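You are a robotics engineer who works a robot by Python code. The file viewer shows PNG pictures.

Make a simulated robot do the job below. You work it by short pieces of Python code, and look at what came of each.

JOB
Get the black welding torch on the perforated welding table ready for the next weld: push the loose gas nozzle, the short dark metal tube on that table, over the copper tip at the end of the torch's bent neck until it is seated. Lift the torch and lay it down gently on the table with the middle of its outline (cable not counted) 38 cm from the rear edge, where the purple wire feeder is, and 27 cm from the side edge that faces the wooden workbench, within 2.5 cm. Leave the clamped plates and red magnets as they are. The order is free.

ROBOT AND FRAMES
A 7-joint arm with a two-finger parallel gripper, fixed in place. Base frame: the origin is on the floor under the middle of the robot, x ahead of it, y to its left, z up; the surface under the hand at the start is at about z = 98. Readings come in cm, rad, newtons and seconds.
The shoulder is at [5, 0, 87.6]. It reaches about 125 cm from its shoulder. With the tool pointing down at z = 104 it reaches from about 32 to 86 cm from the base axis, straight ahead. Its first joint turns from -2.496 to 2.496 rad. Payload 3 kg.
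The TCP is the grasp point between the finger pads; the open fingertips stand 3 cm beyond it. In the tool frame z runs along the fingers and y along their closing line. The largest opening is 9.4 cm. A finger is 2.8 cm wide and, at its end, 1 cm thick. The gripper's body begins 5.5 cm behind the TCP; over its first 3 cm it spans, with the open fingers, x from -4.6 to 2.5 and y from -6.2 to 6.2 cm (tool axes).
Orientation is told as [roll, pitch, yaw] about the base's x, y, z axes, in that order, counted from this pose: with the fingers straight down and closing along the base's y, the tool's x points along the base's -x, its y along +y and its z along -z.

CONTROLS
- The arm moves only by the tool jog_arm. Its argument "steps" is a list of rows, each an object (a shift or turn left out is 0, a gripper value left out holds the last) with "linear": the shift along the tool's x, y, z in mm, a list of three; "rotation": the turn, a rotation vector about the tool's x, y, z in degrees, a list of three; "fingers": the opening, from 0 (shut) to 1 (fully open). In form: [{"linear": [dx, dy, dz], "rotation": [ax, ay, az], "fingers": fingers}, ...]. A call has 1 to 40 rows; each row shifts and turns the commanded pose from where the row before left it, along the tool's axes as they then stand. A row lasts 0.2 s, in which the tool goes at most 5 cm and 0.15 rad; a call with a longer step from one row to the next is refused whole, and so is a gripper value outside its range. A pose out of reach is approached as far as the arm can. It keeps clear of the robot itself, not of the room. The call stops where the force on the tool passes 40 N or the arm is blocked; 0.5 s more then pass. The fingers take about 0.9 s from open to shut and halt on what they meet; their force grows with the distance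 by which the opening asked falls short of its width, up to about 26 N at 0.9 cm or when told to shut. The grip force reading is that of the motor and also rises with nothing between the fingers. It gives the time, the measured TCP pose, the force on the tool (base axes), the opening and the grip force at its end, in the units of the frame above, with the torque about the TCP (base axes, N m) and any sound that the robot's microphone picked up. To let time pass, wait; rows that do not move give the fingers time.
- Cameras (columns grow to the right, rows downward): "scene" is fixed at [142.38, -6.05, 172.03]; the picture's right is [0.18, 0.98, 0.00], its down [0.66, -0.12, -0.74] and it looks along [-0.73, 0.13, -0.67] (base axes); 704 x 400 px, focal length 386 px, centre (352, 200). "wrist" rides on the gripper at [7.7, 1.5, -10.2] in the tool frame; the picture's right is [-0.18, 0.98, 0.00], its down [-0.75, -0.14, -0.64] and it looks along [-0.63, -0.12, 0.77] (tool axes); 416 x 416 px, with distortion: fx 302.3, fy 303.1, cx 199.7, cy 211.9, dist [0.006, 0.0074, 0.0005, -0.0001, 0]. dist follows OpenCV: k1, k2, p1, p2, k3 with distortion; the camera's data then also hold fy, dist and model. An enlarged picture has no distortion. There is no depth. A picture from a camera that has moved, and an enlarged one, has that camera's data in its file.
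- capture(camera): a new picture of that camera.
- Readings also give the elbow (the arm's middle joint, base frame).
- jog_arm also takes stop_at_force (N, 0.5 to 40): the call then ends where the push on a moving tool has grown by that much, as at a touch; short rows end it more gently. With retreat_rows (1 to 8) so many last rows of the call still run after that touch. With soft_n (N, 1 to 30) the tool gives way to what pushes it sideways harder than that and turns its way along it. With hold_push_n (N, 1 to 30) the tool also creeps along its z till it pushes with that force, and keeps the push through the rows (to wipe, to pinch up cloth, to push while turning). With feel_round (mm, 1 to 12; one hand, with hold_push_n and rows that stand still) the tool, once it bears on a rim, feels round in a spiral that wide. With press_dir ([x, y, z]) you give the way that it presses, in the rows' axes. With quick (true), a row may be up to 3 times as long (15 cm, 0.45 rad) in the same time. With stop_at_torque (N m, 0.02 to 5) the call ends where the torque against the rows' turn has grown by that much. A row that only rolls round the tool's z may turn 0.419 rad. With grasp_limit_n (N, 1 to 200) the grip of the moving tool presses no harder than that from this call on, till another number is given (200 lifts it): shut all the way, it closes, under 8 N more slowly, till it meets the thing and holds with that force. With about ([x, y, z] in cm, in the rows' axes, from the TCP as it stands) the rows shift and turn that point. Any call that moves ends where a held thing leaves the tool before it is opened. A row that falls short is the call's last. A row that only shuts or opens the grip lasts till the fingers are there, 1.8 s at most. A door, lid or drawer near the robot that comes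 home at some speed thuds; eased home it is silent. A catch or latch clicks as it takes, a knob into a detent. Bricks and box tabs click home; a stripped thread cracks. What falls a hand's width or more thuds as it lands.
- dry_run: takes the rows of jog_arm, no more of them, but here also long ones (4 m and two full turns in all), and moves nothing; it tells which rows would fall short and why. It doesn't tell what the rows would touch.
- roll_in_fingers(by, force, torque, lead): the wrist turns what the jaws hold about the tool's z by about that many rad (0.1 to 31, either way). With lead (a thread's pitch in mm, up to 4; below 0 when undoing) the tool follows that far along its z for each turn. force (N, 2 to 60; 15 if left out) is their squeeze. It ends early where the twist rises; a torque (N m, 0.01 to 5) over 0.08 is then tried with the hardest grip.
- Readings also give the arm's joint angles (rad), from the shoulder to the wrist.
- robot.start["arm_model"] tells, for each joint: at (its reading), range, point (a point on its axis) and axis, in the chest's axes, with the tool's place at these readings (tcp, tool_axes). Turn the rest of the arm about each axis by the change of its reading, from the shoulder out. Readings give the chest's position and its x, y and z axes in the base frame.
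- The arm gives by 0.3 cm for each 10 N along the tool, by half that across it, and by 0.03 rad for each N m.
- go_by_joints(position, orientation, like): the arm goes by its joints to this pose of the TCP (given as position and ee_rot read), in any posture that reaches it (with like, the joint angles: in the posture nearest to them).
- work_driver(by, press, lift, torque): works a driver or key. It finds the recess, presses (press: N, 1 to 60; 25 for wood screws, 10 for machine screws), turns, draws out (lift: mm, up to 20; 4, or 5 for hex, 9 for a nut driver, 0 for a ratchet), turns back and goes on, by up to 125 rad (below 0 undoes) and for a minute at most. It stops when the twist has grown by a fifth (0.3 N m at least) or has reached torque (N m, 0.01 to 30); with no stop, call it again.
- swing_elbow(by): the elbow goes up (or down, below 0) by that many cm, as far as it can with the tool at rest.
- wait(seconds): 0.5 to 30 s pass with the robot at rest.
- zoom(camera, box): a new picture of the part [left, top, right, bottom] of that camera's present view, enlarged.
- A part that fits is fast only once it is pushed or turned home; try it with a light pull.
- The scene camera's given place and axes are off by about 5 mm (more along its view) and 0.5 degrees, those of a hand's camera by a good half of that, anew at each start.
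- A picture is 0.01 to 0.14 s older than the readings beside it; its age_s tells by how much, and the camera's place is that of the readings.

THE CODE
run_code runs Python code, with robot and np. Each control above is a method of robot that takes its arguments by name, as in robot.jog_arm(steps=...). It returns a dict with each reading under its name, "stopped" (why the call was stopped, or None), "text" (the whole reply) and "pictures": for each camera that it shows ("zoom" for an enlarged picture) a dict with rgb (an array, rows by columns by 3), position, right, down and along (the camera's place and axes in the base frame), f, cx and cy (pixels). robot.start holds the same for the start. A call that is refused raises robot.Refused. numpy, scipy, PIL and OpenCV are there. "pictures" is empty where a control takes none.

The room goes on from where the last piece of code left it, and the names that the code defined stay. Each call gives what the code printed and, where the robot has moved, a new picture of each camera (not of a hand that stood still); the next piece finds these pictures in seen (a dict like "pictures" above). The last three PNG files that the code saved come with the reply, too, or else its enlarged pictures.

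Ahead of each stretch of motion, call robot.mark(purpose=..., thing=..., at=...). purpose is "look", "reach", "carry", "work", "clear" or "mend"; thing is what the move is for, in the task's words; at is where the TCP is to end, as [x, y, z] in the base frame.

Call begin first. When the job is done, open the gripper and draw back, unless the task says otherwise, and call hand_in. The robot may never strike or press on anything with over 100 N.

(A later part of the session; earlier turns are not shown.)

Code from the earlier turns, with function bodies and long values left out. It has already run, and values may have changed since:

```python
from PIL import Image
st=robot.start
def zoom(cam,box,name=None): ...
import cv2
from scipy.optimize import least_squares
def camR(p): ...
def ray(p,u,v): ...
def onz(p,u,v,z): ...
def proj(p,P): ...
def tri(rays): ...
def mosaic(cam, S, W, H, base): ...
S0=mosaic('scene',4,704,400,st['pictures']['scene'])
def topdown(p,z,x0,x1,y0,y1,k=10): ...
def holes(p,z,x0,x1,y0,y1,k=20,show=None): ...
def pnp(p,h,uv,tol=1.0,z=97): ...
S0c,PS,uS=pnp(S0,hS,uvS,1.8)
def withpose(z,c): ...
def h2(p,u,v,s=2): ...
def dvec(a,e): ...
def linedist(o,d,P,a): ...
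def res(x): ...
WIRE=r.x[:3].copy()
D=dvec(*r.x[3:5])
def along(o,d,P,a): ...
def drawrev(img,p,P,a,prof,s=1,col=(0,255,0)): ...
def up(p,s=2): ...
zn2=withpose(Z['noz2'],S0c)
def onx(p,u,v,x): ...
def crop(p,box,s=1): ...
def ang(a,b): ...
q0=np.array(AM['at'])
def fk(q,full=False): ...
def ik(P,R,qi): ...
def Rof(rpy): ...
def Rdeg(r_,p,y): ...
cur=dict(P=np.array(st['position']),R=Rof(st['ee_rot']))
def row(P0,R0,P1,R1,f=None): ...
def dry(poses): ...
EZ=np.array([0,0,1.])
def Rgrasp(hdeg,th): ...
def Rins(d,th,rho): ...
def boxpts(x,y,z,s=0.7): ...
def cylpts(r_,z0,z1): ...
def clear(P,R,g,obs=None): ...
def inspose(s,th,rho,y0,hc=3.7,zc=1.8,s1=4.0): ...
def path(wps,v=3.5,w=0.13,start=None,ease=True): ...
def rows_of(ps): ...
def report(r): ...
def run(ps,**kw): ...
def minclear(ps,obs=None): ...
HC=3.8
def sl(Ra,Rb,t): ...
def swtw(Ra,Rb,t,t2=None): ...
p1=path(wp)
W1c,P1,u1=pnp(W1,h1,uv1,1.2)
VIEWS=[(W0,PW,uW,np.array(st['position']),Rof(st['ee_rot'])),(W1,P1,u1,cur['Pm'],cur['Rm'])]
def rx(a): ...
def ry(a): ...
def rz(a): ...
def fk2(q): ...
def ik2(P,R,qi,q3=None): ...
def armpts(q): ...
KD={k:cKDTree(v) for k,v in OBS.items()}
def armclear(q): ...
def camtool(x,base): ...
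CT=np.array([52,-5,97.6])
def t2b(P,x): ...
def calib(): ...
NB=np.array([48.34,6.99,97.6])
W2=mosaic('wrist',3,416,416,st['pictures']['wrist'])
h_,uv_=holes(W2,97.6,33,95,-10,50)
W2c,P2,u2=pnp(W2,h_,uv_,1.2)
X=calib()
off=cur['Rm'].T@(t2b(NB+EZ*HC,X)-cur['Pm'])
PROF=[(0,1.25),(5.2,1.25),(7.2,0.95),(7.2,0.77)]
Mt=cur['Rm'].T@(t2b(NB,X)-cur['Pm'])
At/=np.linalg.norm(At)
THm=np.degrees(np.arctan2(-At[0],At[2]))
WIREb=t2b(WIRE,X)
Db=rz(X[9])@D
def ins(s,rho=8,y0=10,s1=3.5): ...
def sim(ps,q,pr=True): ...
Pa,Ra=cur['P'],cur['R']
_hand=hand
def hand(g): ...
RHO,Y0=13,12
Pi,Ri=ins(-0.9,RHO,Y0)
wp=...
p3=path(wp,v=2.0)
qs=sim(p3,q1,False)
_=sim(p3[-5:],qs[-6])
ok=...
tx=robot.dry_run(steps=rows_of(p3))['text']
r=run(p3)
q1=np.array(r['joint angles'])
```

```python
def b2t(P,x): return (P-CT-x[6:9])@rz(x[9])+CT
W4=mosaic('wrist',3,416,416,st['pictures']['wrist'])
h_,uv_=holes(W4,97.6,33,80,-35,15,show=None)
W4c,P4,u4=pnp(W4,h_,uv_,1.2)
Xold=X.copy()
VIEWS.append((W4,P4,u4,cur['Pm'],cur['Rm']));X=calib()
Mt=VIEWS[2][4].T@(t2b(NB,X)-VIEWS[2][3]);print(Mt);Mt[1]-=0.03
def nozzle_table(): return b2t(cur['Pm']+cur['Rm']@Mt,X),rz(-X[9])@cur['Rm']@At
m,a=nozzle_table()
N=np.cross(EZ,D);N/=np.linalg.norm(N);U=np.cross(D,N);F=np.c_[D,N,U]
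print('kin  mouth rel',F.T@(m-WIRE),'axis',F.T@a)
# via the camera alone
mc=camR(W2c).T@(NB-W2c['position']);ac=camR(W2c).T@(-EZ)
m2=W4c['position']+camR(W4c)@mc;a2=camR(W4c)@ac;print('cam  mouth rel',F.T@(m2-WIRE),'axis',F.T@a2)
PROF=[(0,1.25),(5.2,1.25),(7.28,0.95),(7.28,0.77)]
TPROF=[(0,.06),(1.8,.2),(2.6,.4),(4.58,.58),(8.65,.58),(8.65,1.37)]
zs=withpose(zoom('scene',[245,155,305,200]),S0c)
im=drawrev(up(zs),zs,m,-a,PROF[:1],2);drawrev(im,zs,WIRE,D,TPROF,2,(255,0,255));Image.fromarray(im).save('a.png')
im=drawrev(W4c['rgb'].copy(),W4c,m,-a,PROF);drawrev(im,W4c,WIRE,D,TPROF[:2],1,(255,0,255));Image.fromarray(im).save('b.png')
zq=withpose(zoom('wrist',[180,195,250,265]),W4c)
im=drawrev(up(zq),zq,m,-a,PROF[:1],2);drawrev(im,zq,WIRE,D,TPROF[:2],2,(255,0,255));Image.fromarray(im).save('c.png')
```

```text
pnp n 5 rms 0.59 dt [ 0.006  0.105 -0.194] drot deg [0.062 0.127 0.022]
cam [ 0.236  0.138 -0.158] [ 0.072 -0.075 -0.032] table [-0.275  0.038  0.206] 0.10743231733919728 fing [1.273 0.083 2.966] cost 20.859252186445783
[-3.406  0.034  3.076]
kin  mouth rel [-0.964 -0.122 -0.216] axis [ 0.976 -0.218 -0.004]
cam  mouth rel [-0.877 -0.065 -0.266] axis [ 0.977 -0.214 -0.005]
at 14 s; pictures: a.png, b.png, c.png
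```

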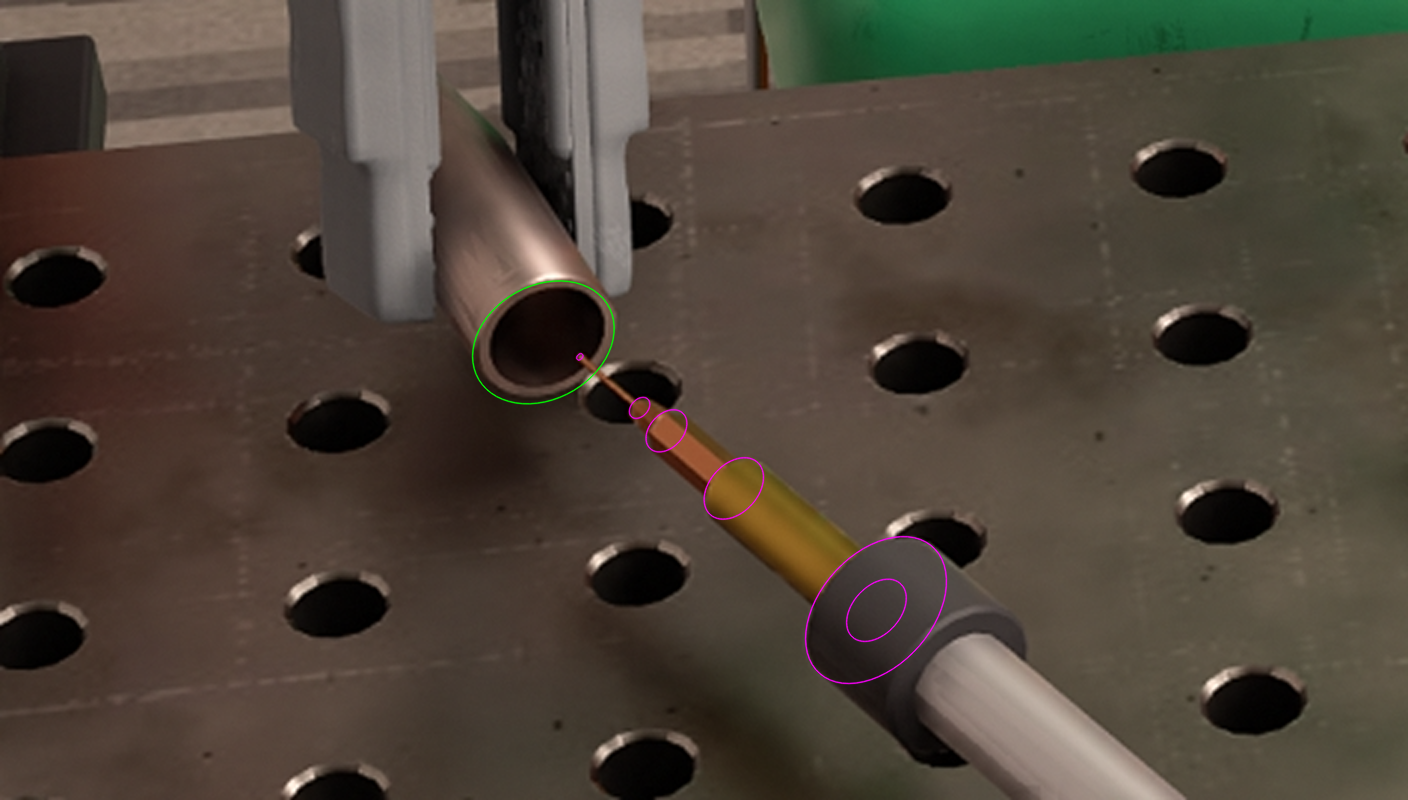

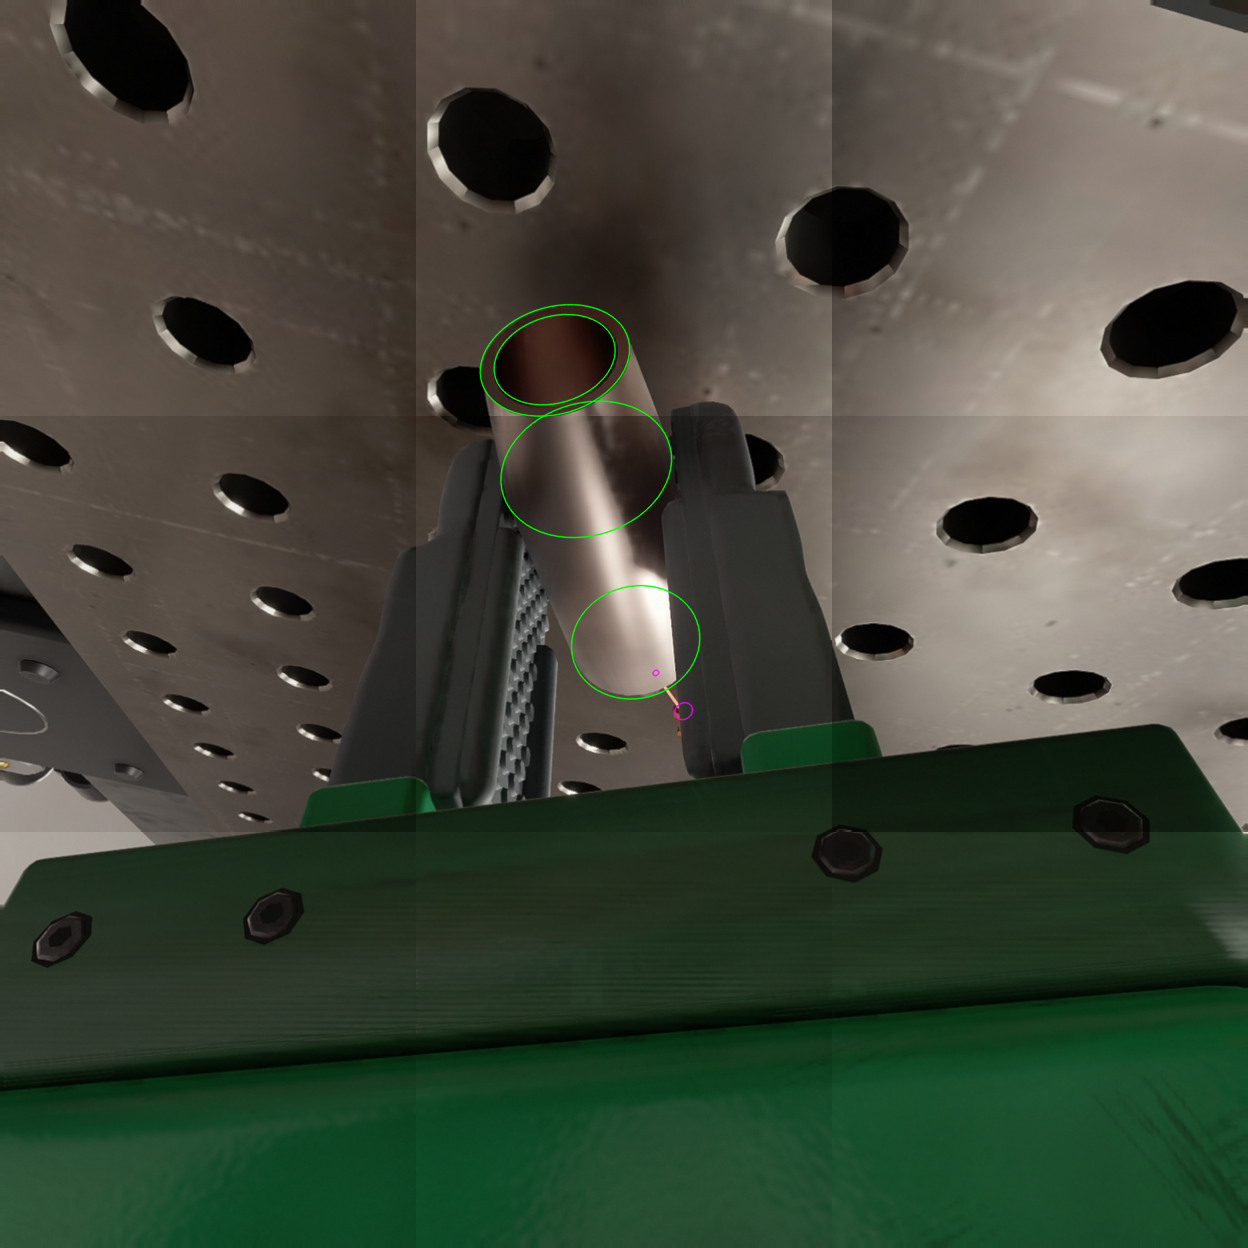

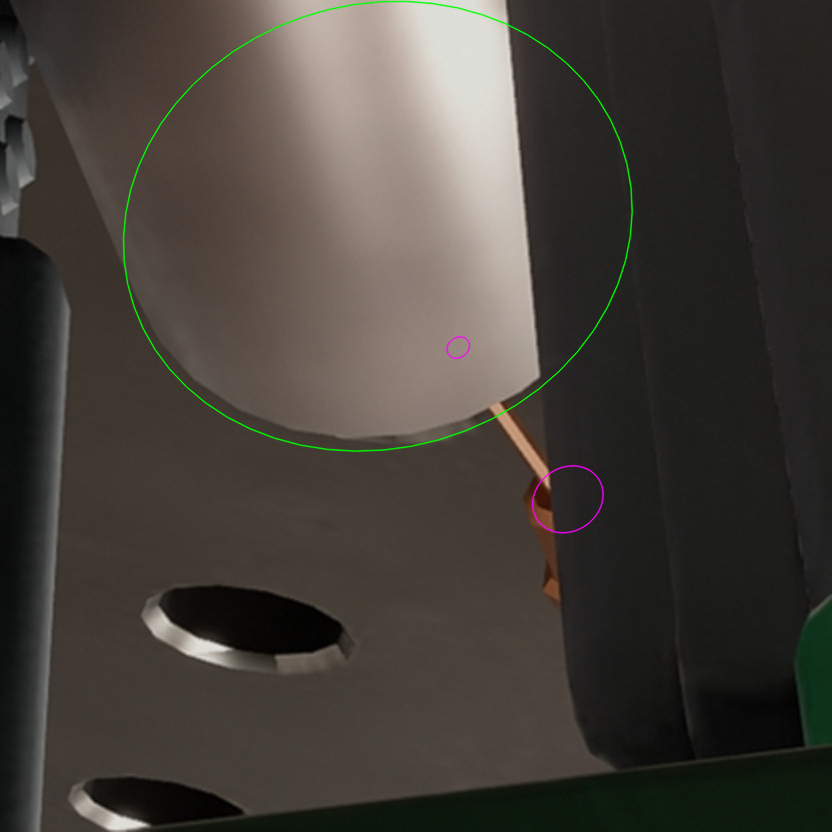

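```python
Mt=Mt-0.06*At
WIREb=t2b(WIRE,X);Db=rz(X[9])@D
cur.update(P=cur['Pm'],R=cur['Rm'])
robot.mark(purpose='work',thing='gas nozzle',at=[float(x) for x in ins(8.65,RHO,Y0)[0]])
p4=[ins(s,RHO,Y0)+(0.0,) for s in np.linspace(-0.6,4.2,11)]
r=run(p4,stop_at_force=4)
m,a=nozzle_table();print('mouth rel',F.T@(m-WIRE),'axis',F.T@a)
def look_tip(name='a.png',box=[250,160,310,205]):
    m,a=nozzle_table()
    zs=withpose(zoom('scene',box),S0c)
    im=drawrev(up(zs),zs,m,-a,PROF[:1],2);drawrev(im,zs,WIRE,D,TPROF[-1:],2,(255,0,255));Image.fromarray(im).save(name);return zs
zs=look_tip()
```

```text
{'stopped': None, 'time': 16.5, 'position': [48.1, -13.62, 102.78], 'ee_rot': [-0.243, -0.331, 0.641], 'contact_force': [0.5, -0.8, -0.9], 'wrist_torque': [0.01, 0.04, 0.0], 'opening': 2.39, 'gripper_force': 25.9, 'joint angles': [0.389, -0.01, 0.063, 0.607, 0.075, 0.124, -1.073]}
{"joints allow a turn about the tool's z of": [4.887, -2.967]}
err [-0.112  0.047  0.079] [-0.018 -0.262 -0.185]
mouth rel [4.134 0.082 0.094] axis [ 1.    -0.003  0.004]
at 16 s; pictures: scene, wrist, a.png
```

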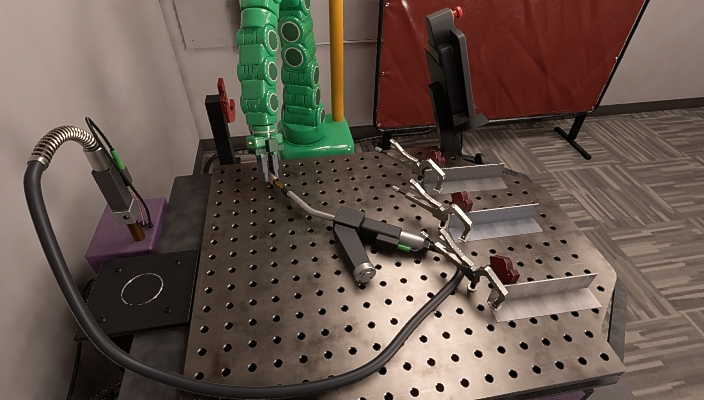

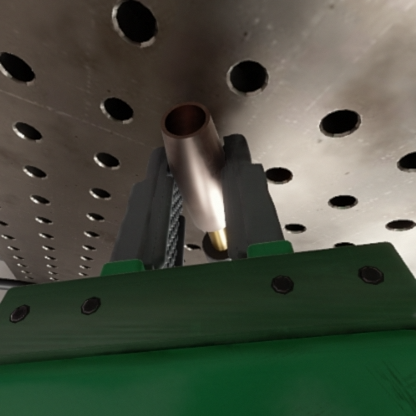

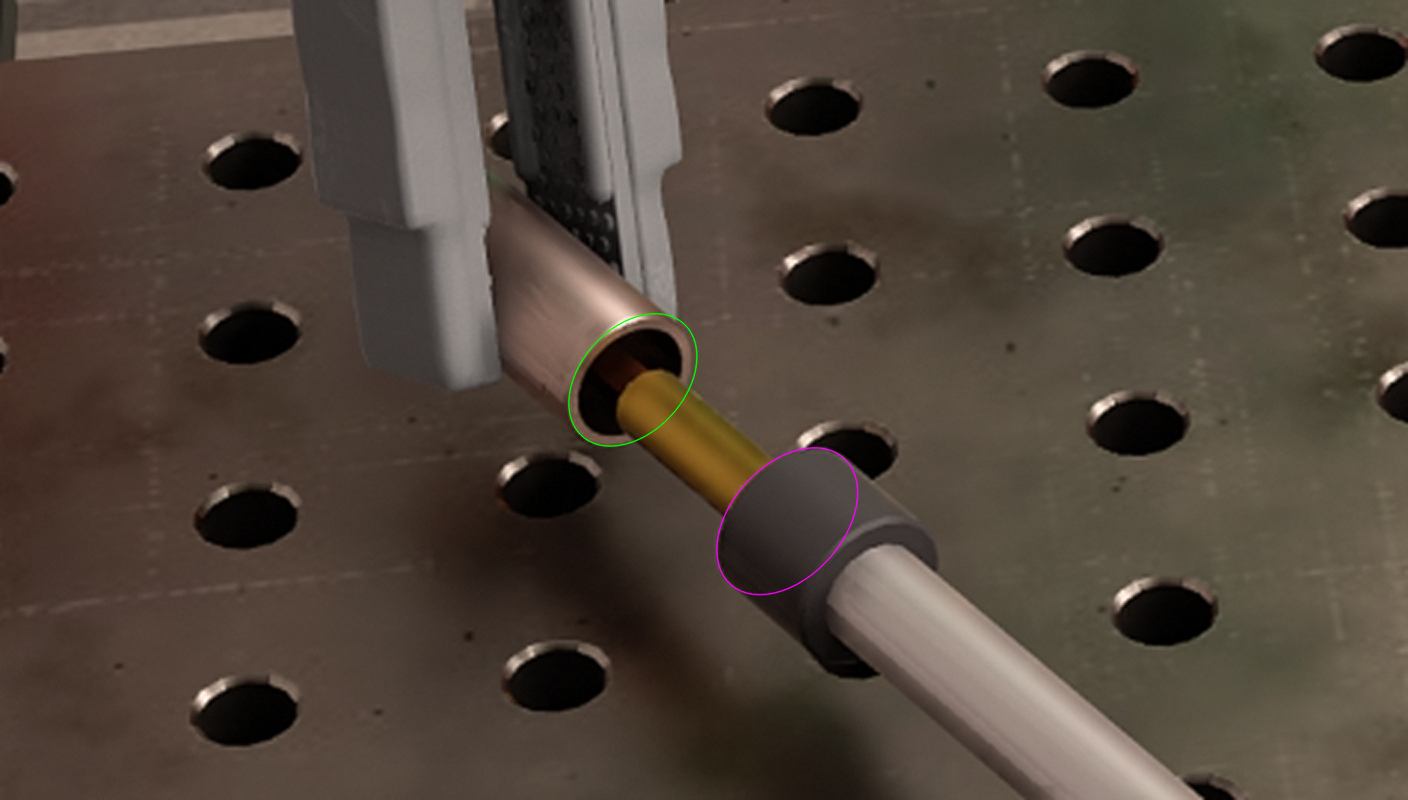

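```python
cur.update(P=cur['Pm'],R=cur['Rm'])
p5=[ins(s,RHO,Y0)+(0.0,) for s in list(np.arange(4.55,7.6,0.4))+list(np.arange(7.6,9.01,0.2))]
r=run(p5,stop_at_force=7)
m,a=nozzle_table();print('mouth rel',F.T@(m-WIRE),'axis',F.T@a,'force',F.T@r['contact_force']);print(r['text'])
zs=look_tip()
```

```text
{'stopped': "stopped in row 9: the force on the tool changed by as much as was asked; the commanded pose now lies on the row's line, as far along as the tool got", 'time': 18.7, 'position': [50.42, -12.23, 102.63], 'ee_rot': [-0.243, -0.324, 0.649], 'contact_force': [1.0, 1.9, -0.8], 'wrist_torque': [0.01, -0.04, 0.03], 'opening': 2.39, 'gripper_force': 26.3, 'joint angles': [0.328, 0.003, 0.049, 0.595, 0.093, 0.126, -1.038]}
{"joints allow a turn about the tool's z of": [4.887, -2.967], 'stopped in row 9': "the force on the tool changed by as much as was asked; the commanded pose now lies on the row's line, as far along as the tool got"}
err [-1.856 -1.117  0.   ] [-0.258  0.058  0.274]
mouth rel [ 6.831  0.056 -0.044] axis [ 1.     0.005 -0.003] force [ 1.868  1.08  -0.772]
time: 18.7
position: [50.42, -12.23, 102.63]
ee_rot: [-0.243, -0.324, 0.649]
contact_force: [1.0, 1.9, -0.8]
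wrist_torque: [0.01, -0.04, 0.03]
opening: 2.39
gripper_force: 26.3
joint angles: [0.328, 0.003, 0.049, 0.595, 0.093, 0.126, -1.038]
elbow: [23.62, -8.4, 144.9]
joints allow a turn about the tool's z of: [4.887, -2.967]
chest position: [-0.06, -0.01, 96.31]
chest axes: [[1.0, -0.0004, -0.0001], [0.0004, 1.0, 0.0], [0.0001, 0.0, 1.0]]
stopped in row 9: the force on the tool changed by as much as was asked; the commanded pose now lies on the row's line, as far along as the tool got
at 19 s; pictures: scene, wrist, a.png
```

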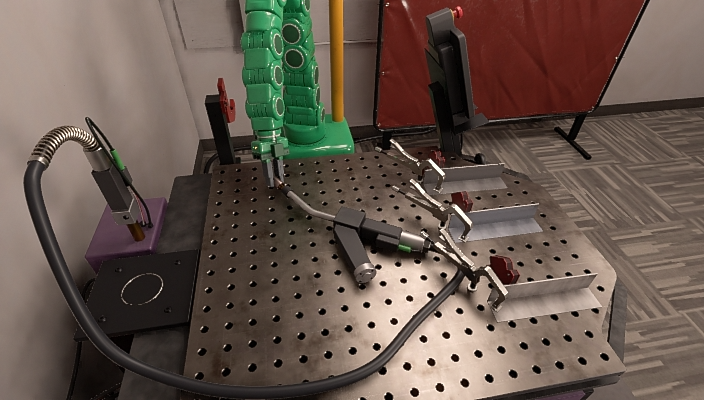

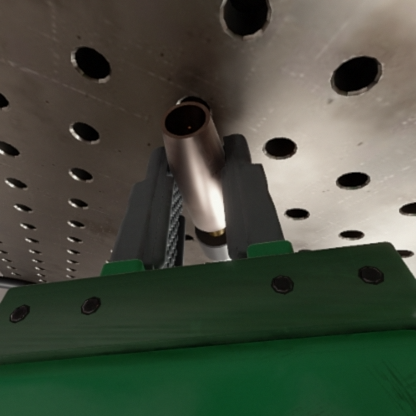

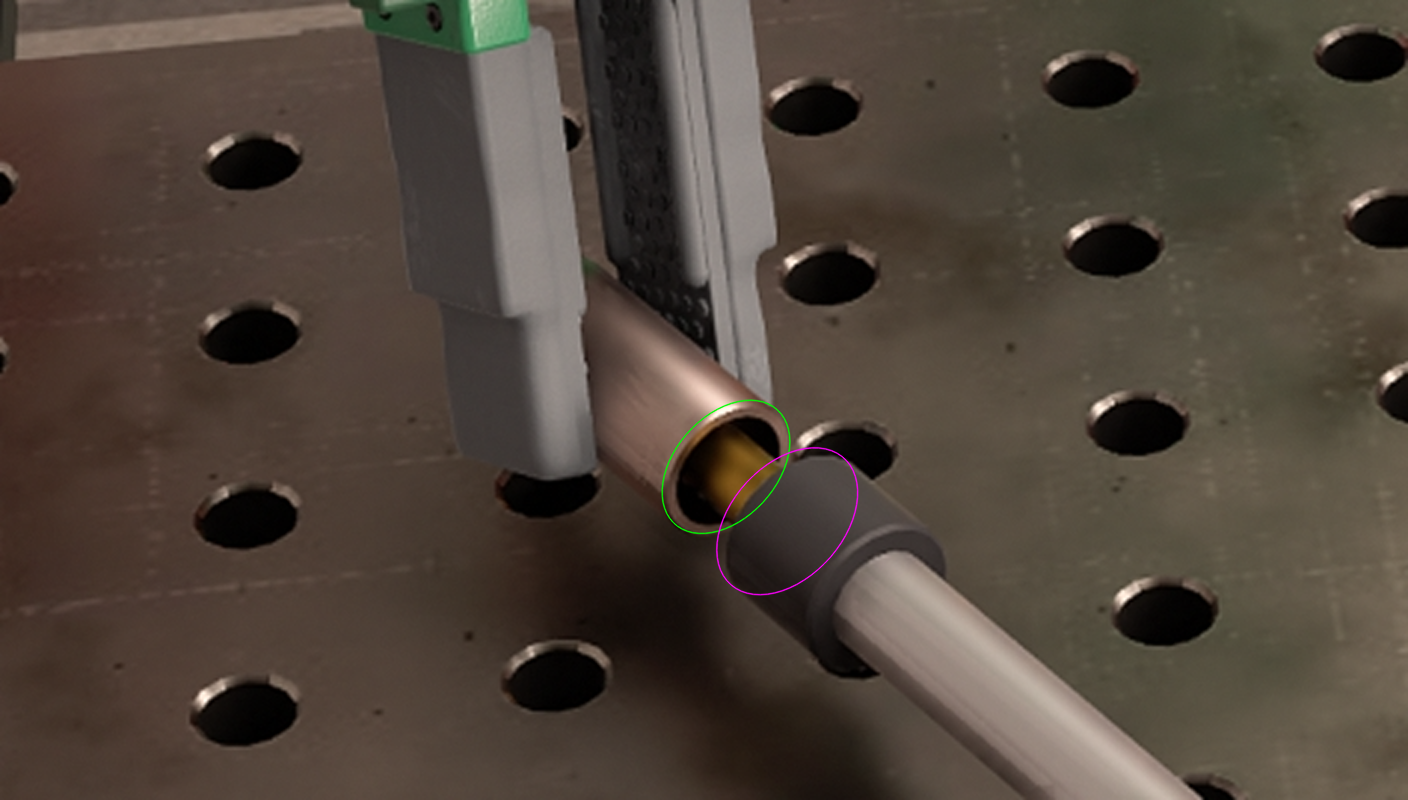

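```python
REFS={'collar':((1120,735,1165,780),100.7),'block':((1335,820,1470,930),103.8),'flange':((1410,1050,1508,1132),100.75),'green':((1585,960,1690,1015),101.5)}
def track(pr=True):
    out={}
    for k,(b,z) in REFS.items():
        cxp,cyp=(b[0]+b[2])/8,(b[1]+b[3])/8
        zz=zoom('scene',[cxp-88,cyp-50,cxp+88,cyp+50]);kk=S0['f']/zz['f']
        M=np.array([[kk,0,S0['cx']-kk*zz['cx']],[0,kk,S0['cy']-kk*zz['cy']]])
        w=cv2.warpAffine(zz['rgb'],M,(2816,1600));out[k]=w
    return out
def cmp(name):
    o=track();rows=[]
    for k,(b,z) in REFS.items():
        cx_,cy_=(b[0]+b[2])//2,(b[1]+b[3])//2
        A=cv2.cvtColor(S0['rgb'][cy_-70:cy_+70,cx_-85:cx_+85],cv2.COLOR_RGB2GRAY).astype(float);B=cv2.cvtColor(o[k][cy_-70:cy_+70,cx_-85:cx_+85],cv2.COLOR_RGB2GRAY).astype(float)
        B*=A.mean()/B.mean()
        rows.append(cv2.resize(np.clip(np.dstack([A,B,B]),0,255).astype(np.uint8),None,fx=4,fy=4,interpolation=cv2.INTER_CUBIC))
    Image.fromarray(np.vstack([np.hstack(rows[:2]),np.hstack(rows[2:])])).save(name)
cmp('b.png')
p6=[(cur['P']+Db*0.1*i,cur['R'],0.0) for i in range(1,6)];p6+=[p6[-1]]*3
r=run(p6,stop_at_force=25)
m,a=nozzle_table();print('mouth rel',F.T@(m-WIRE),'axis',F.T@a,'force',F.T@r.get('mean force',r['contact_force']))
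zs=look_tip()
```

```text
{'stopped': None, 'time': 20.5, 'position': [50.76, -12.01, 102.74], 'ee_rot': [-0.24, -0.321, 0.647], 'contact_force': [-7.1, -4.4, -0.2], 'wrist_torque': [-0.06, 0.07, -0.06], 'opening': 2.39, 'gripper_force': 25.8, 'joint angles': [0.319, 0.005, 0.044, 0.592, 0.098, 0.127, -1.028]}
{'mean force': [-6.14, -4.84, 0.44], "joints allow a turn about the tool's z of": [4.887, -2.967]}
err [-0.083 -0.046  0.117] [ 0.026  0.235 -0.06 ]
mouth rel [7.228 0.061 0.057] axis [ 1.     0.004 -0.006] force [-7.778 -0.844  0.324]
at 21 s; pictures: scene, wrist, b.png, a.png
```

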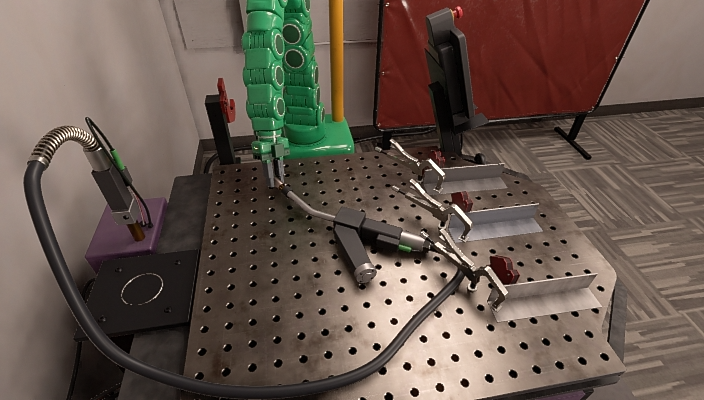

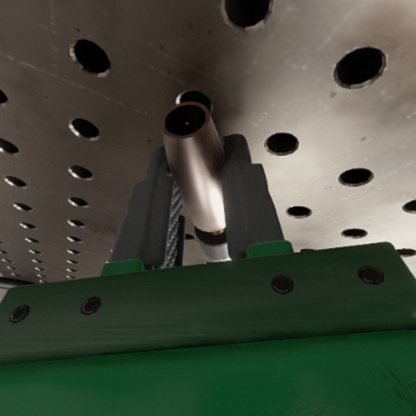

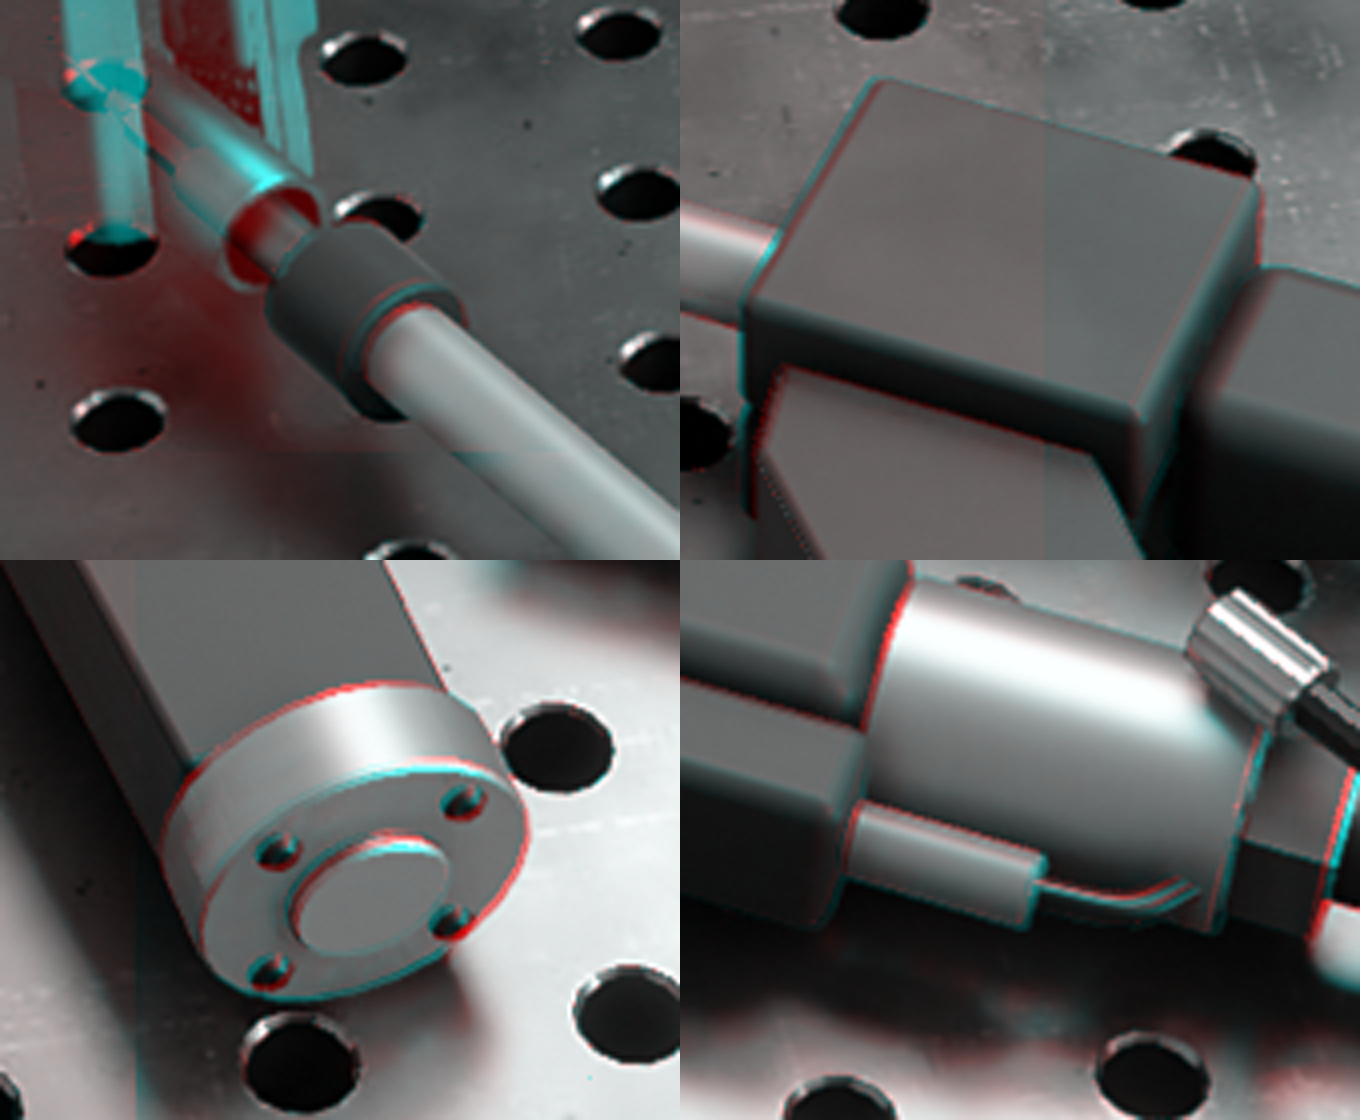

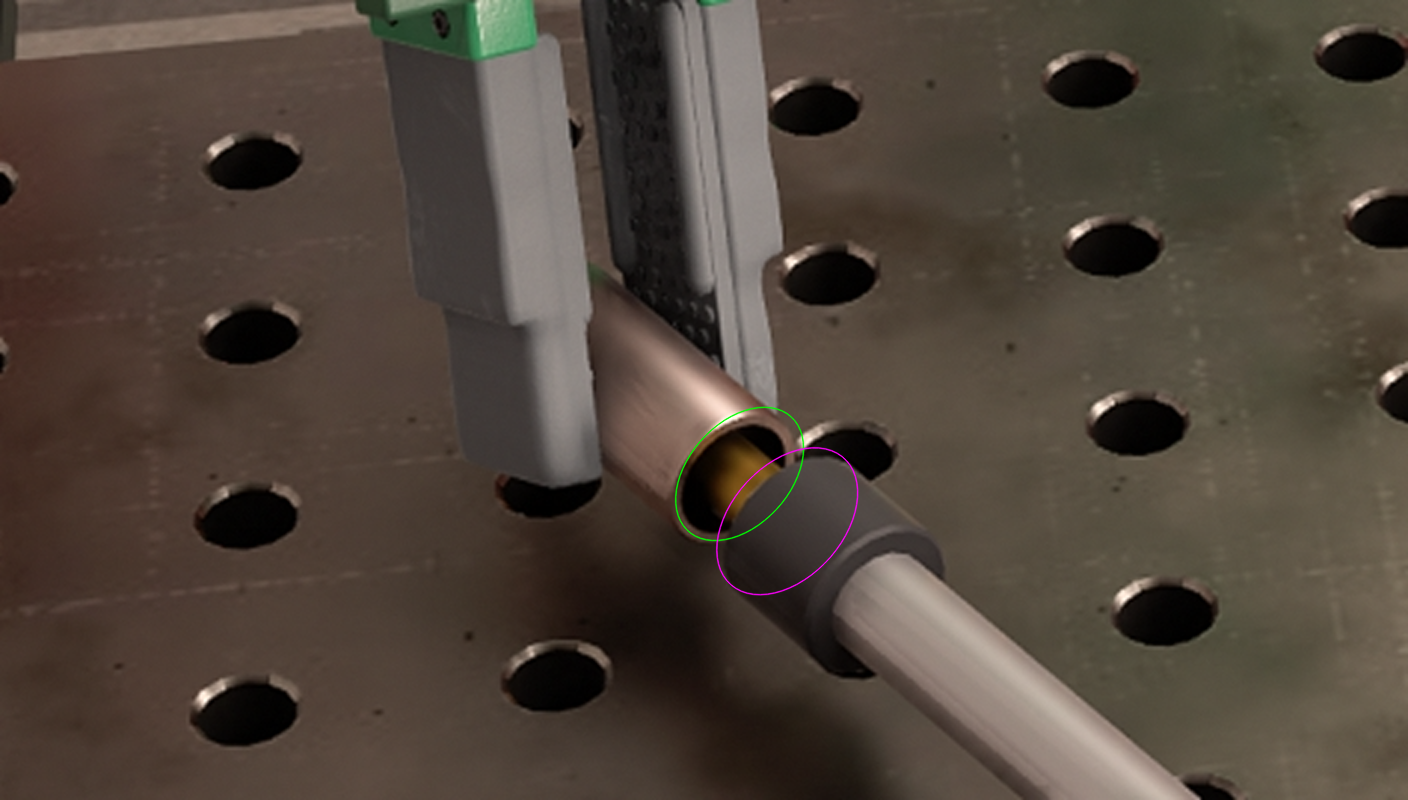

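```python
p6=[(cur['P']+Db*0.08*i,cur['R'],0.0) for i in range(1,11)];p6+=[p6[-1]]*2
r=run(p6,stop_at_force=20)
m,a=nozzle_table();print('mouth rel',F.T@(m-WIRE),'axis',F.T@a,'force',F.T@r.get('mean force',r['contact_force']))
zs=look_tip()
```

```text
{'stopped': None, 'time': 23.1, 'position': [51.39, -11.64, 102.68], 'ee_rot': [-0.241, -0.324, 0.646], 'contact_force': [-4.7, -2.3, -0.4], 'wrist_torque': [0.01, 0.06, -0.02], 'opening': 2.39, 'gripper_force': 25.8, 'joint angles': [0.302, 0.009, 0.04, 0.588, 0.105, 0.127, -1.018]}
{'mean force': [-4.34, -3.48, 0.47], "joints allow a turn about the tool's z of": [4.887, -2.967]}
err [-0.13  -0.102  0.069] [ 0.087  0.066 -0.135]
mouth rel [7.964 0.033 0.021] axis [ 1.     0.002 -0.003] force [-5.532 -0.647  0.388]
at 23 s; pictures: scene, wrist, a.png
```

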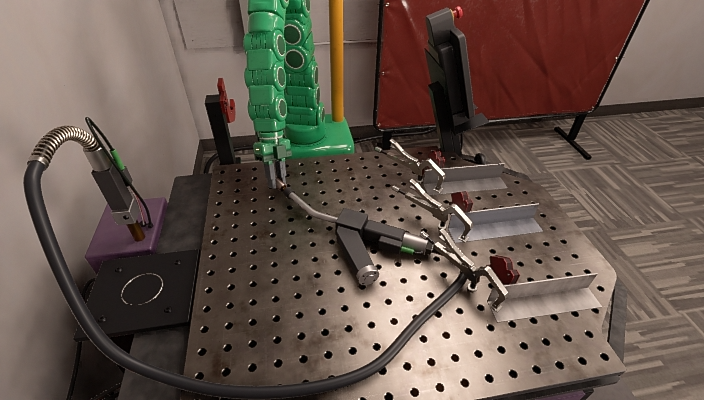

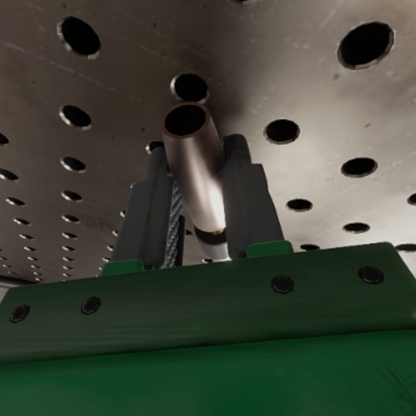

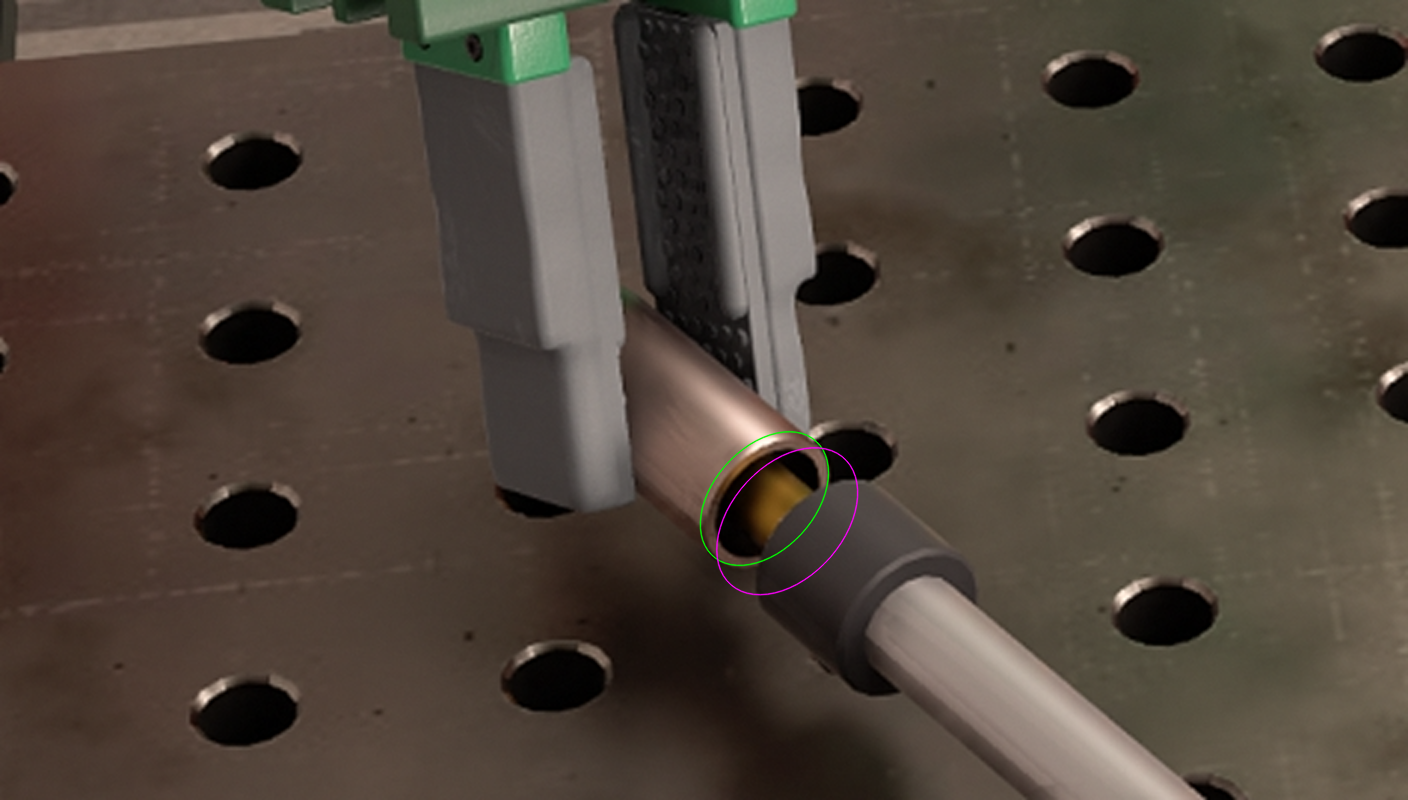

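```python
def wristcam(z):
    c=camtool(X,z);R=rz(-X[9])@cur['Rm']@camR(c);q=dict(z)
    q.update(position=b2t(cur['Pm']+cur['Rm']@c['position'],X),right=R[:,0],down=R[:,1],along=R[:,2]);return q
def gam(im,g=0.5): return (255*(im/255.)**g).astype(np.uint8)
z1=wristcam(zoom('wrist',[150,85,220,155]));z2=wristcam(zoom('wrist',[178,200,248,270]));z3=withpose(zoom('scene',[270,176,298,198]),S0c)
m,a=nozzle_table();Wn=m+a*(1.85-8.65)
i1=drawrev(gam(up(z1)),z1,m,-a,PROF[2:],2);drawrev(i1,z1,Wn,a,TPROF[:1],2,(255,0,255))
i2=drawrev(gam(up(z2),.7),z2,m,-a,PROF[:1],2);drawrev(i2,z2,Wn,a,TPROF[-2:],2,(255,0,255))
Image.fromarray(np.hstack([i1,i2])).save('a.png')
i3=drawrev(gam(up(z3),.6),z3,m,-a,PROF[:1],2);drawrev(i3,z3,Wn,a,TPROF[-3:],2,(255,0,255));Image.fromarray(i3).save('b.png')
z4=withpose(zoom('scene',[390,215,500,300]),S0c);Image.fromarray(up(z4)).save('c.png')
```

```text
at 23 s; pictures: a.png, b.png, c.png
```

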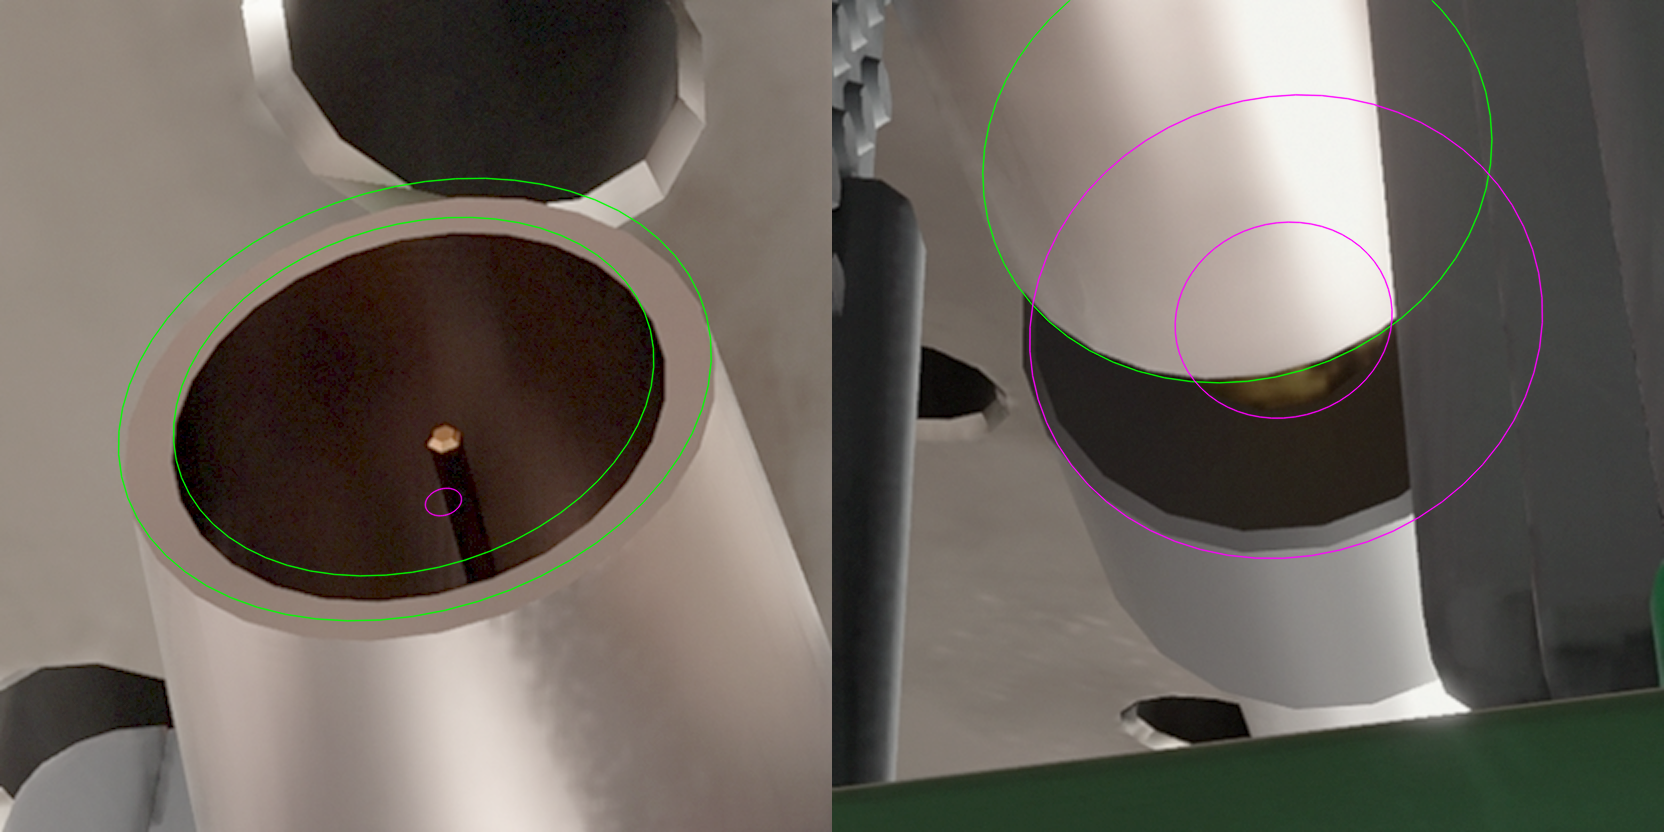

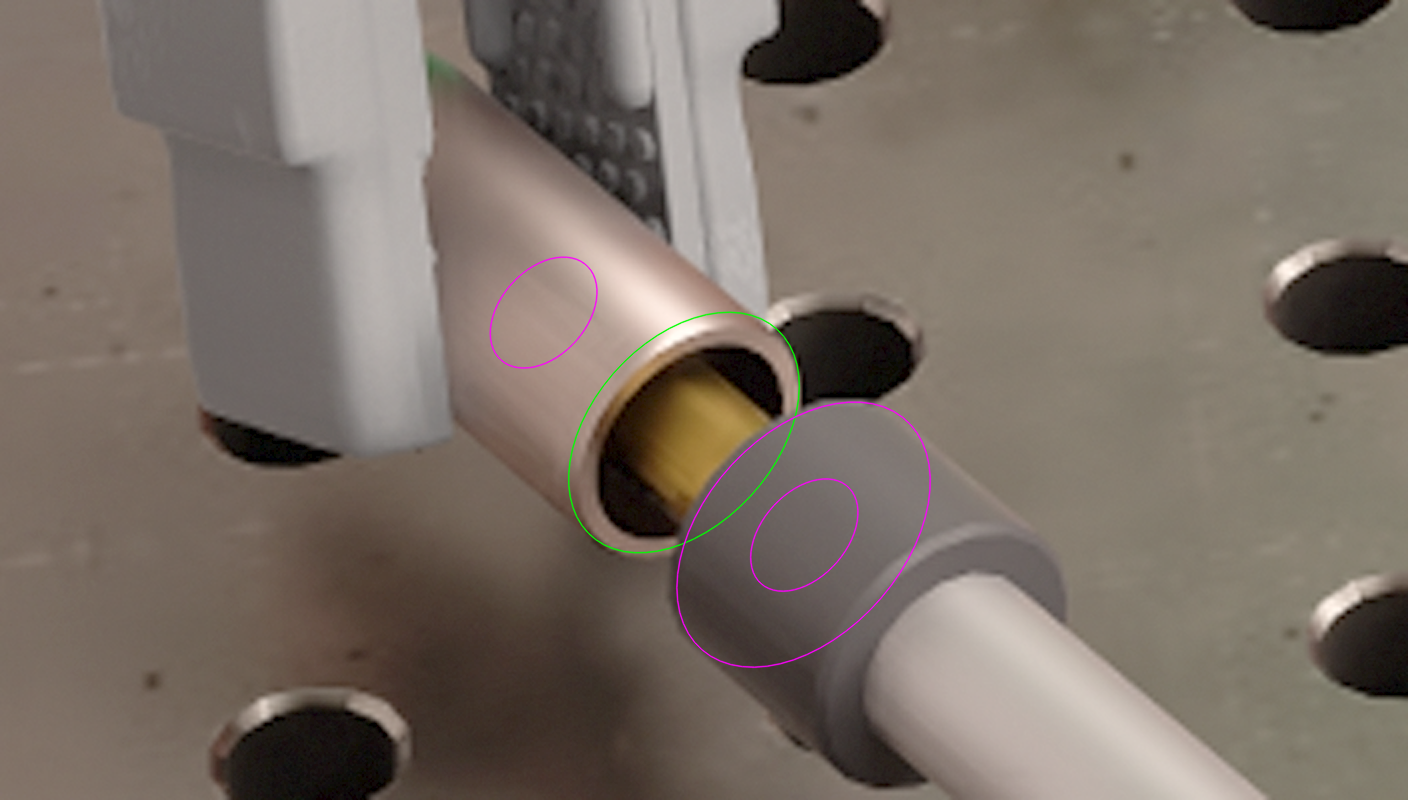

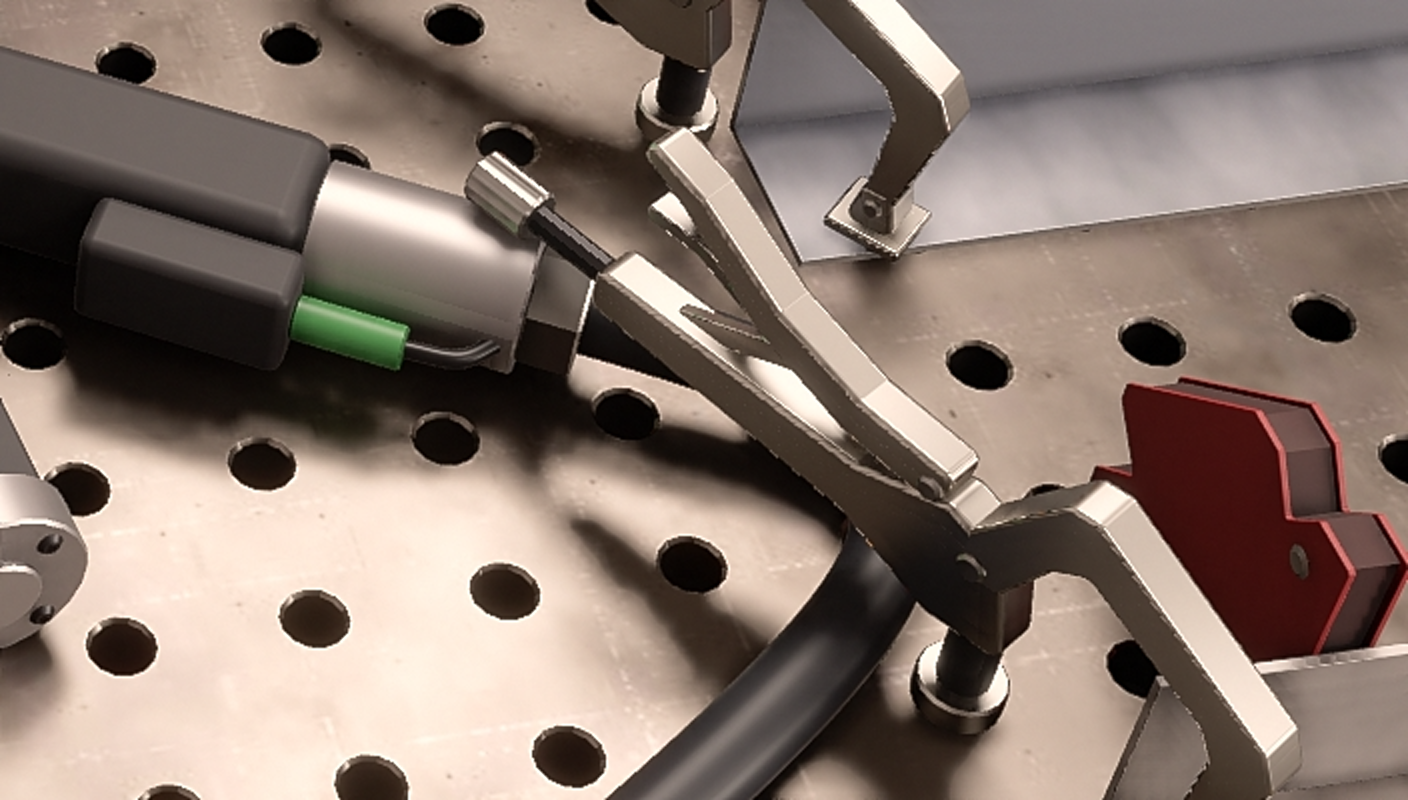

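```python
def circ_res(p,pts,C,a,rr):
    o=[]
    for u,v in pts:
        oo,d=h2(p,u,v);P=oo+d*((C-oo)@a)/(d@a);o.append(np.linalg.norm(P-C)-rr)
    return o
def sil_res(p,pts,C,a,rr): return [abs(linedist(*h2(p,u,v),C,a))-rr for u,v in pts]
def darkcontour(p,seed,thr):
    g=cv2.GaussianBlur(cv2.cvtColor(gam(up(p)),cv2.COLOR_RGB2GRAY),(0,0),1.5)
    n,lab=cv2.connectedComponents((g<thr).astype(np.uint8));mk=(lab==lab[seed[1],seed[0]]).astype(np.uint8)
    c=max(cv2.findContours(mk,cv2.RETR_EXTERNAL,cv2.CHAIN_APPROX_NONE)[0],key=len)[:,0];return c
cin=darkcontour(z1,(300,420),100)[::40];print(cv2.fitEllipse(cin.astype(np.float32)))
# reference: inner radius and length from the standing nozzle
cr=crop(W2c,(450,270,670,450),2);cs_=darkcontour(cr,(440,360),120)[::30]
cr1=crop(W1c,(540,500,700,620),2);cs1=darkcontour(cr1,(298,240),120)[::20]
f=lambda x:circ_res(cr,cs_,x[:3],EZ,x[3])+circ_res(cr1,cs1,x[:3],EZ,x[3])+list(3*np.cross(x[:3]-h2(zn2,689,130)[0],h2(zn2,689,130)[1]))
s=least_squares(f,[48.34,7,104.88,.77]);print('standing top',s.x,np.abs(s.fun).max());RIN=s.x[3];LN=s.x[2]-97.6
o=832
def f(x):
    m=x[:3];a=dvec(*x[3:5]);W=x[5:8];d=dvec(*x[8:10]);r=[]
    r+=[.5*e for e in circ_res(z1,cin,m-a*LN,a,RIN)]
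    r+=circ_res(z2,[(1040-o,315),(1110-o,358),(1210-o,378),(1300-o,362),(1385-o,322)],m-a*0.05,a,1.24)
    r+=sil_res(z2,[(920-o,90),(980-o,218)],m,a,1.25)
    r+=circ_res(z3,[(599,475),(612,425),(660,368),(725,346),(775,372),(783,400),(615,522),(650,537)],m,a,x[10])
    r+=sil_res(z3,[(500,100),(700,262),(470,432),(560,512)],m,a,1.25)
    r+=list(2*np.cross(W-h2(z1,444,438)[0],h2(z1,444,438)[1]))
    r+=sil_res(z1,[(482,578)],W,d,0)
    r+=sil_res(z3,[(720,378),(765,417),(630,467),(675,510)],W,d,0.58)
    r+=sil_res(z3,[(940,445),(1020,520),(720,672),(800,745)],W,d,1.366)
    r+=sil_res(z3,[(1060,620),(1250,785),(880,732),(940,790)],W,d,0.894)
    r+=sil_res(z2,[(1060-o,470),(1105-o,572)],W,d,1.366)
    r+=circ_res(z2,[(1026-o,365),(1080-o,478),(1155-o,530),(1243-o,551),(1332-o,547),(1410-o,515)],W+d*x[11],d,1.38)
    r+=circ_res(z3,[(672,580),(690,510),(740,445),(820,402),(880,404),(685,635)],W+d*x[11],d,1.37)
    r+=[(W[2]-WIRE[2])*0.3,(x[9]-np.arcsin(D[2]))*2]
    return r
m,a=nozzle_table()
s=least_squares(f,np.r_[m,.56,-.015,Wn,.56,-.015,1.0,8.7]);x=s.x;print(x,np.degrees(x[[3,4,8,9]]),np.abs(s.fun).max(),np.std(s.fun))
mm,aa,WW,dd=x[:3],dvec(*x[3:5]),x[5:8],dvec(*x[8:10])
print('mouth vs kin',F.T@(mm-m),F.T@aa,F.T@a)
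for l in (0,2.3,5.1,LN):
    P=mm-aa*l;s_=(P-WW)@dd;print(l,round(s_,2),F.T@(P-WW-dd*s_))
```

```text
((418.7996826171875, 416.6438903808594), (352.3359680175781, 504.5562438964844), 72.50249481201172)
standing top [ 48.35    7.005 104.876   0.776] 0.0786001753194796
[ 55.471  -9.742 100.697   0.561  -0.021  49.388 -13.492 100.828   0.554  -0.015   0.996   8.833] [32.155 -1.177 31.753 -0.857] 0.05295419467561202 0.014165880145652596
mouth vs kin [ 0.096 -0.012 -0.028] [ 1.     0.002 -0.006] [ 1.     0.002 -0.003]
0 7.15 [-0.    -0.012 -0.024]
2.3 4.85 [-0.    -0.028 -0.011]
5.1 2.05 [-0.    -0.048  0.004]
7.275921073888881 -0.13 [-0.    -0.063  0.017]
at 23 s; pictures: none, as the robot has not moved
```

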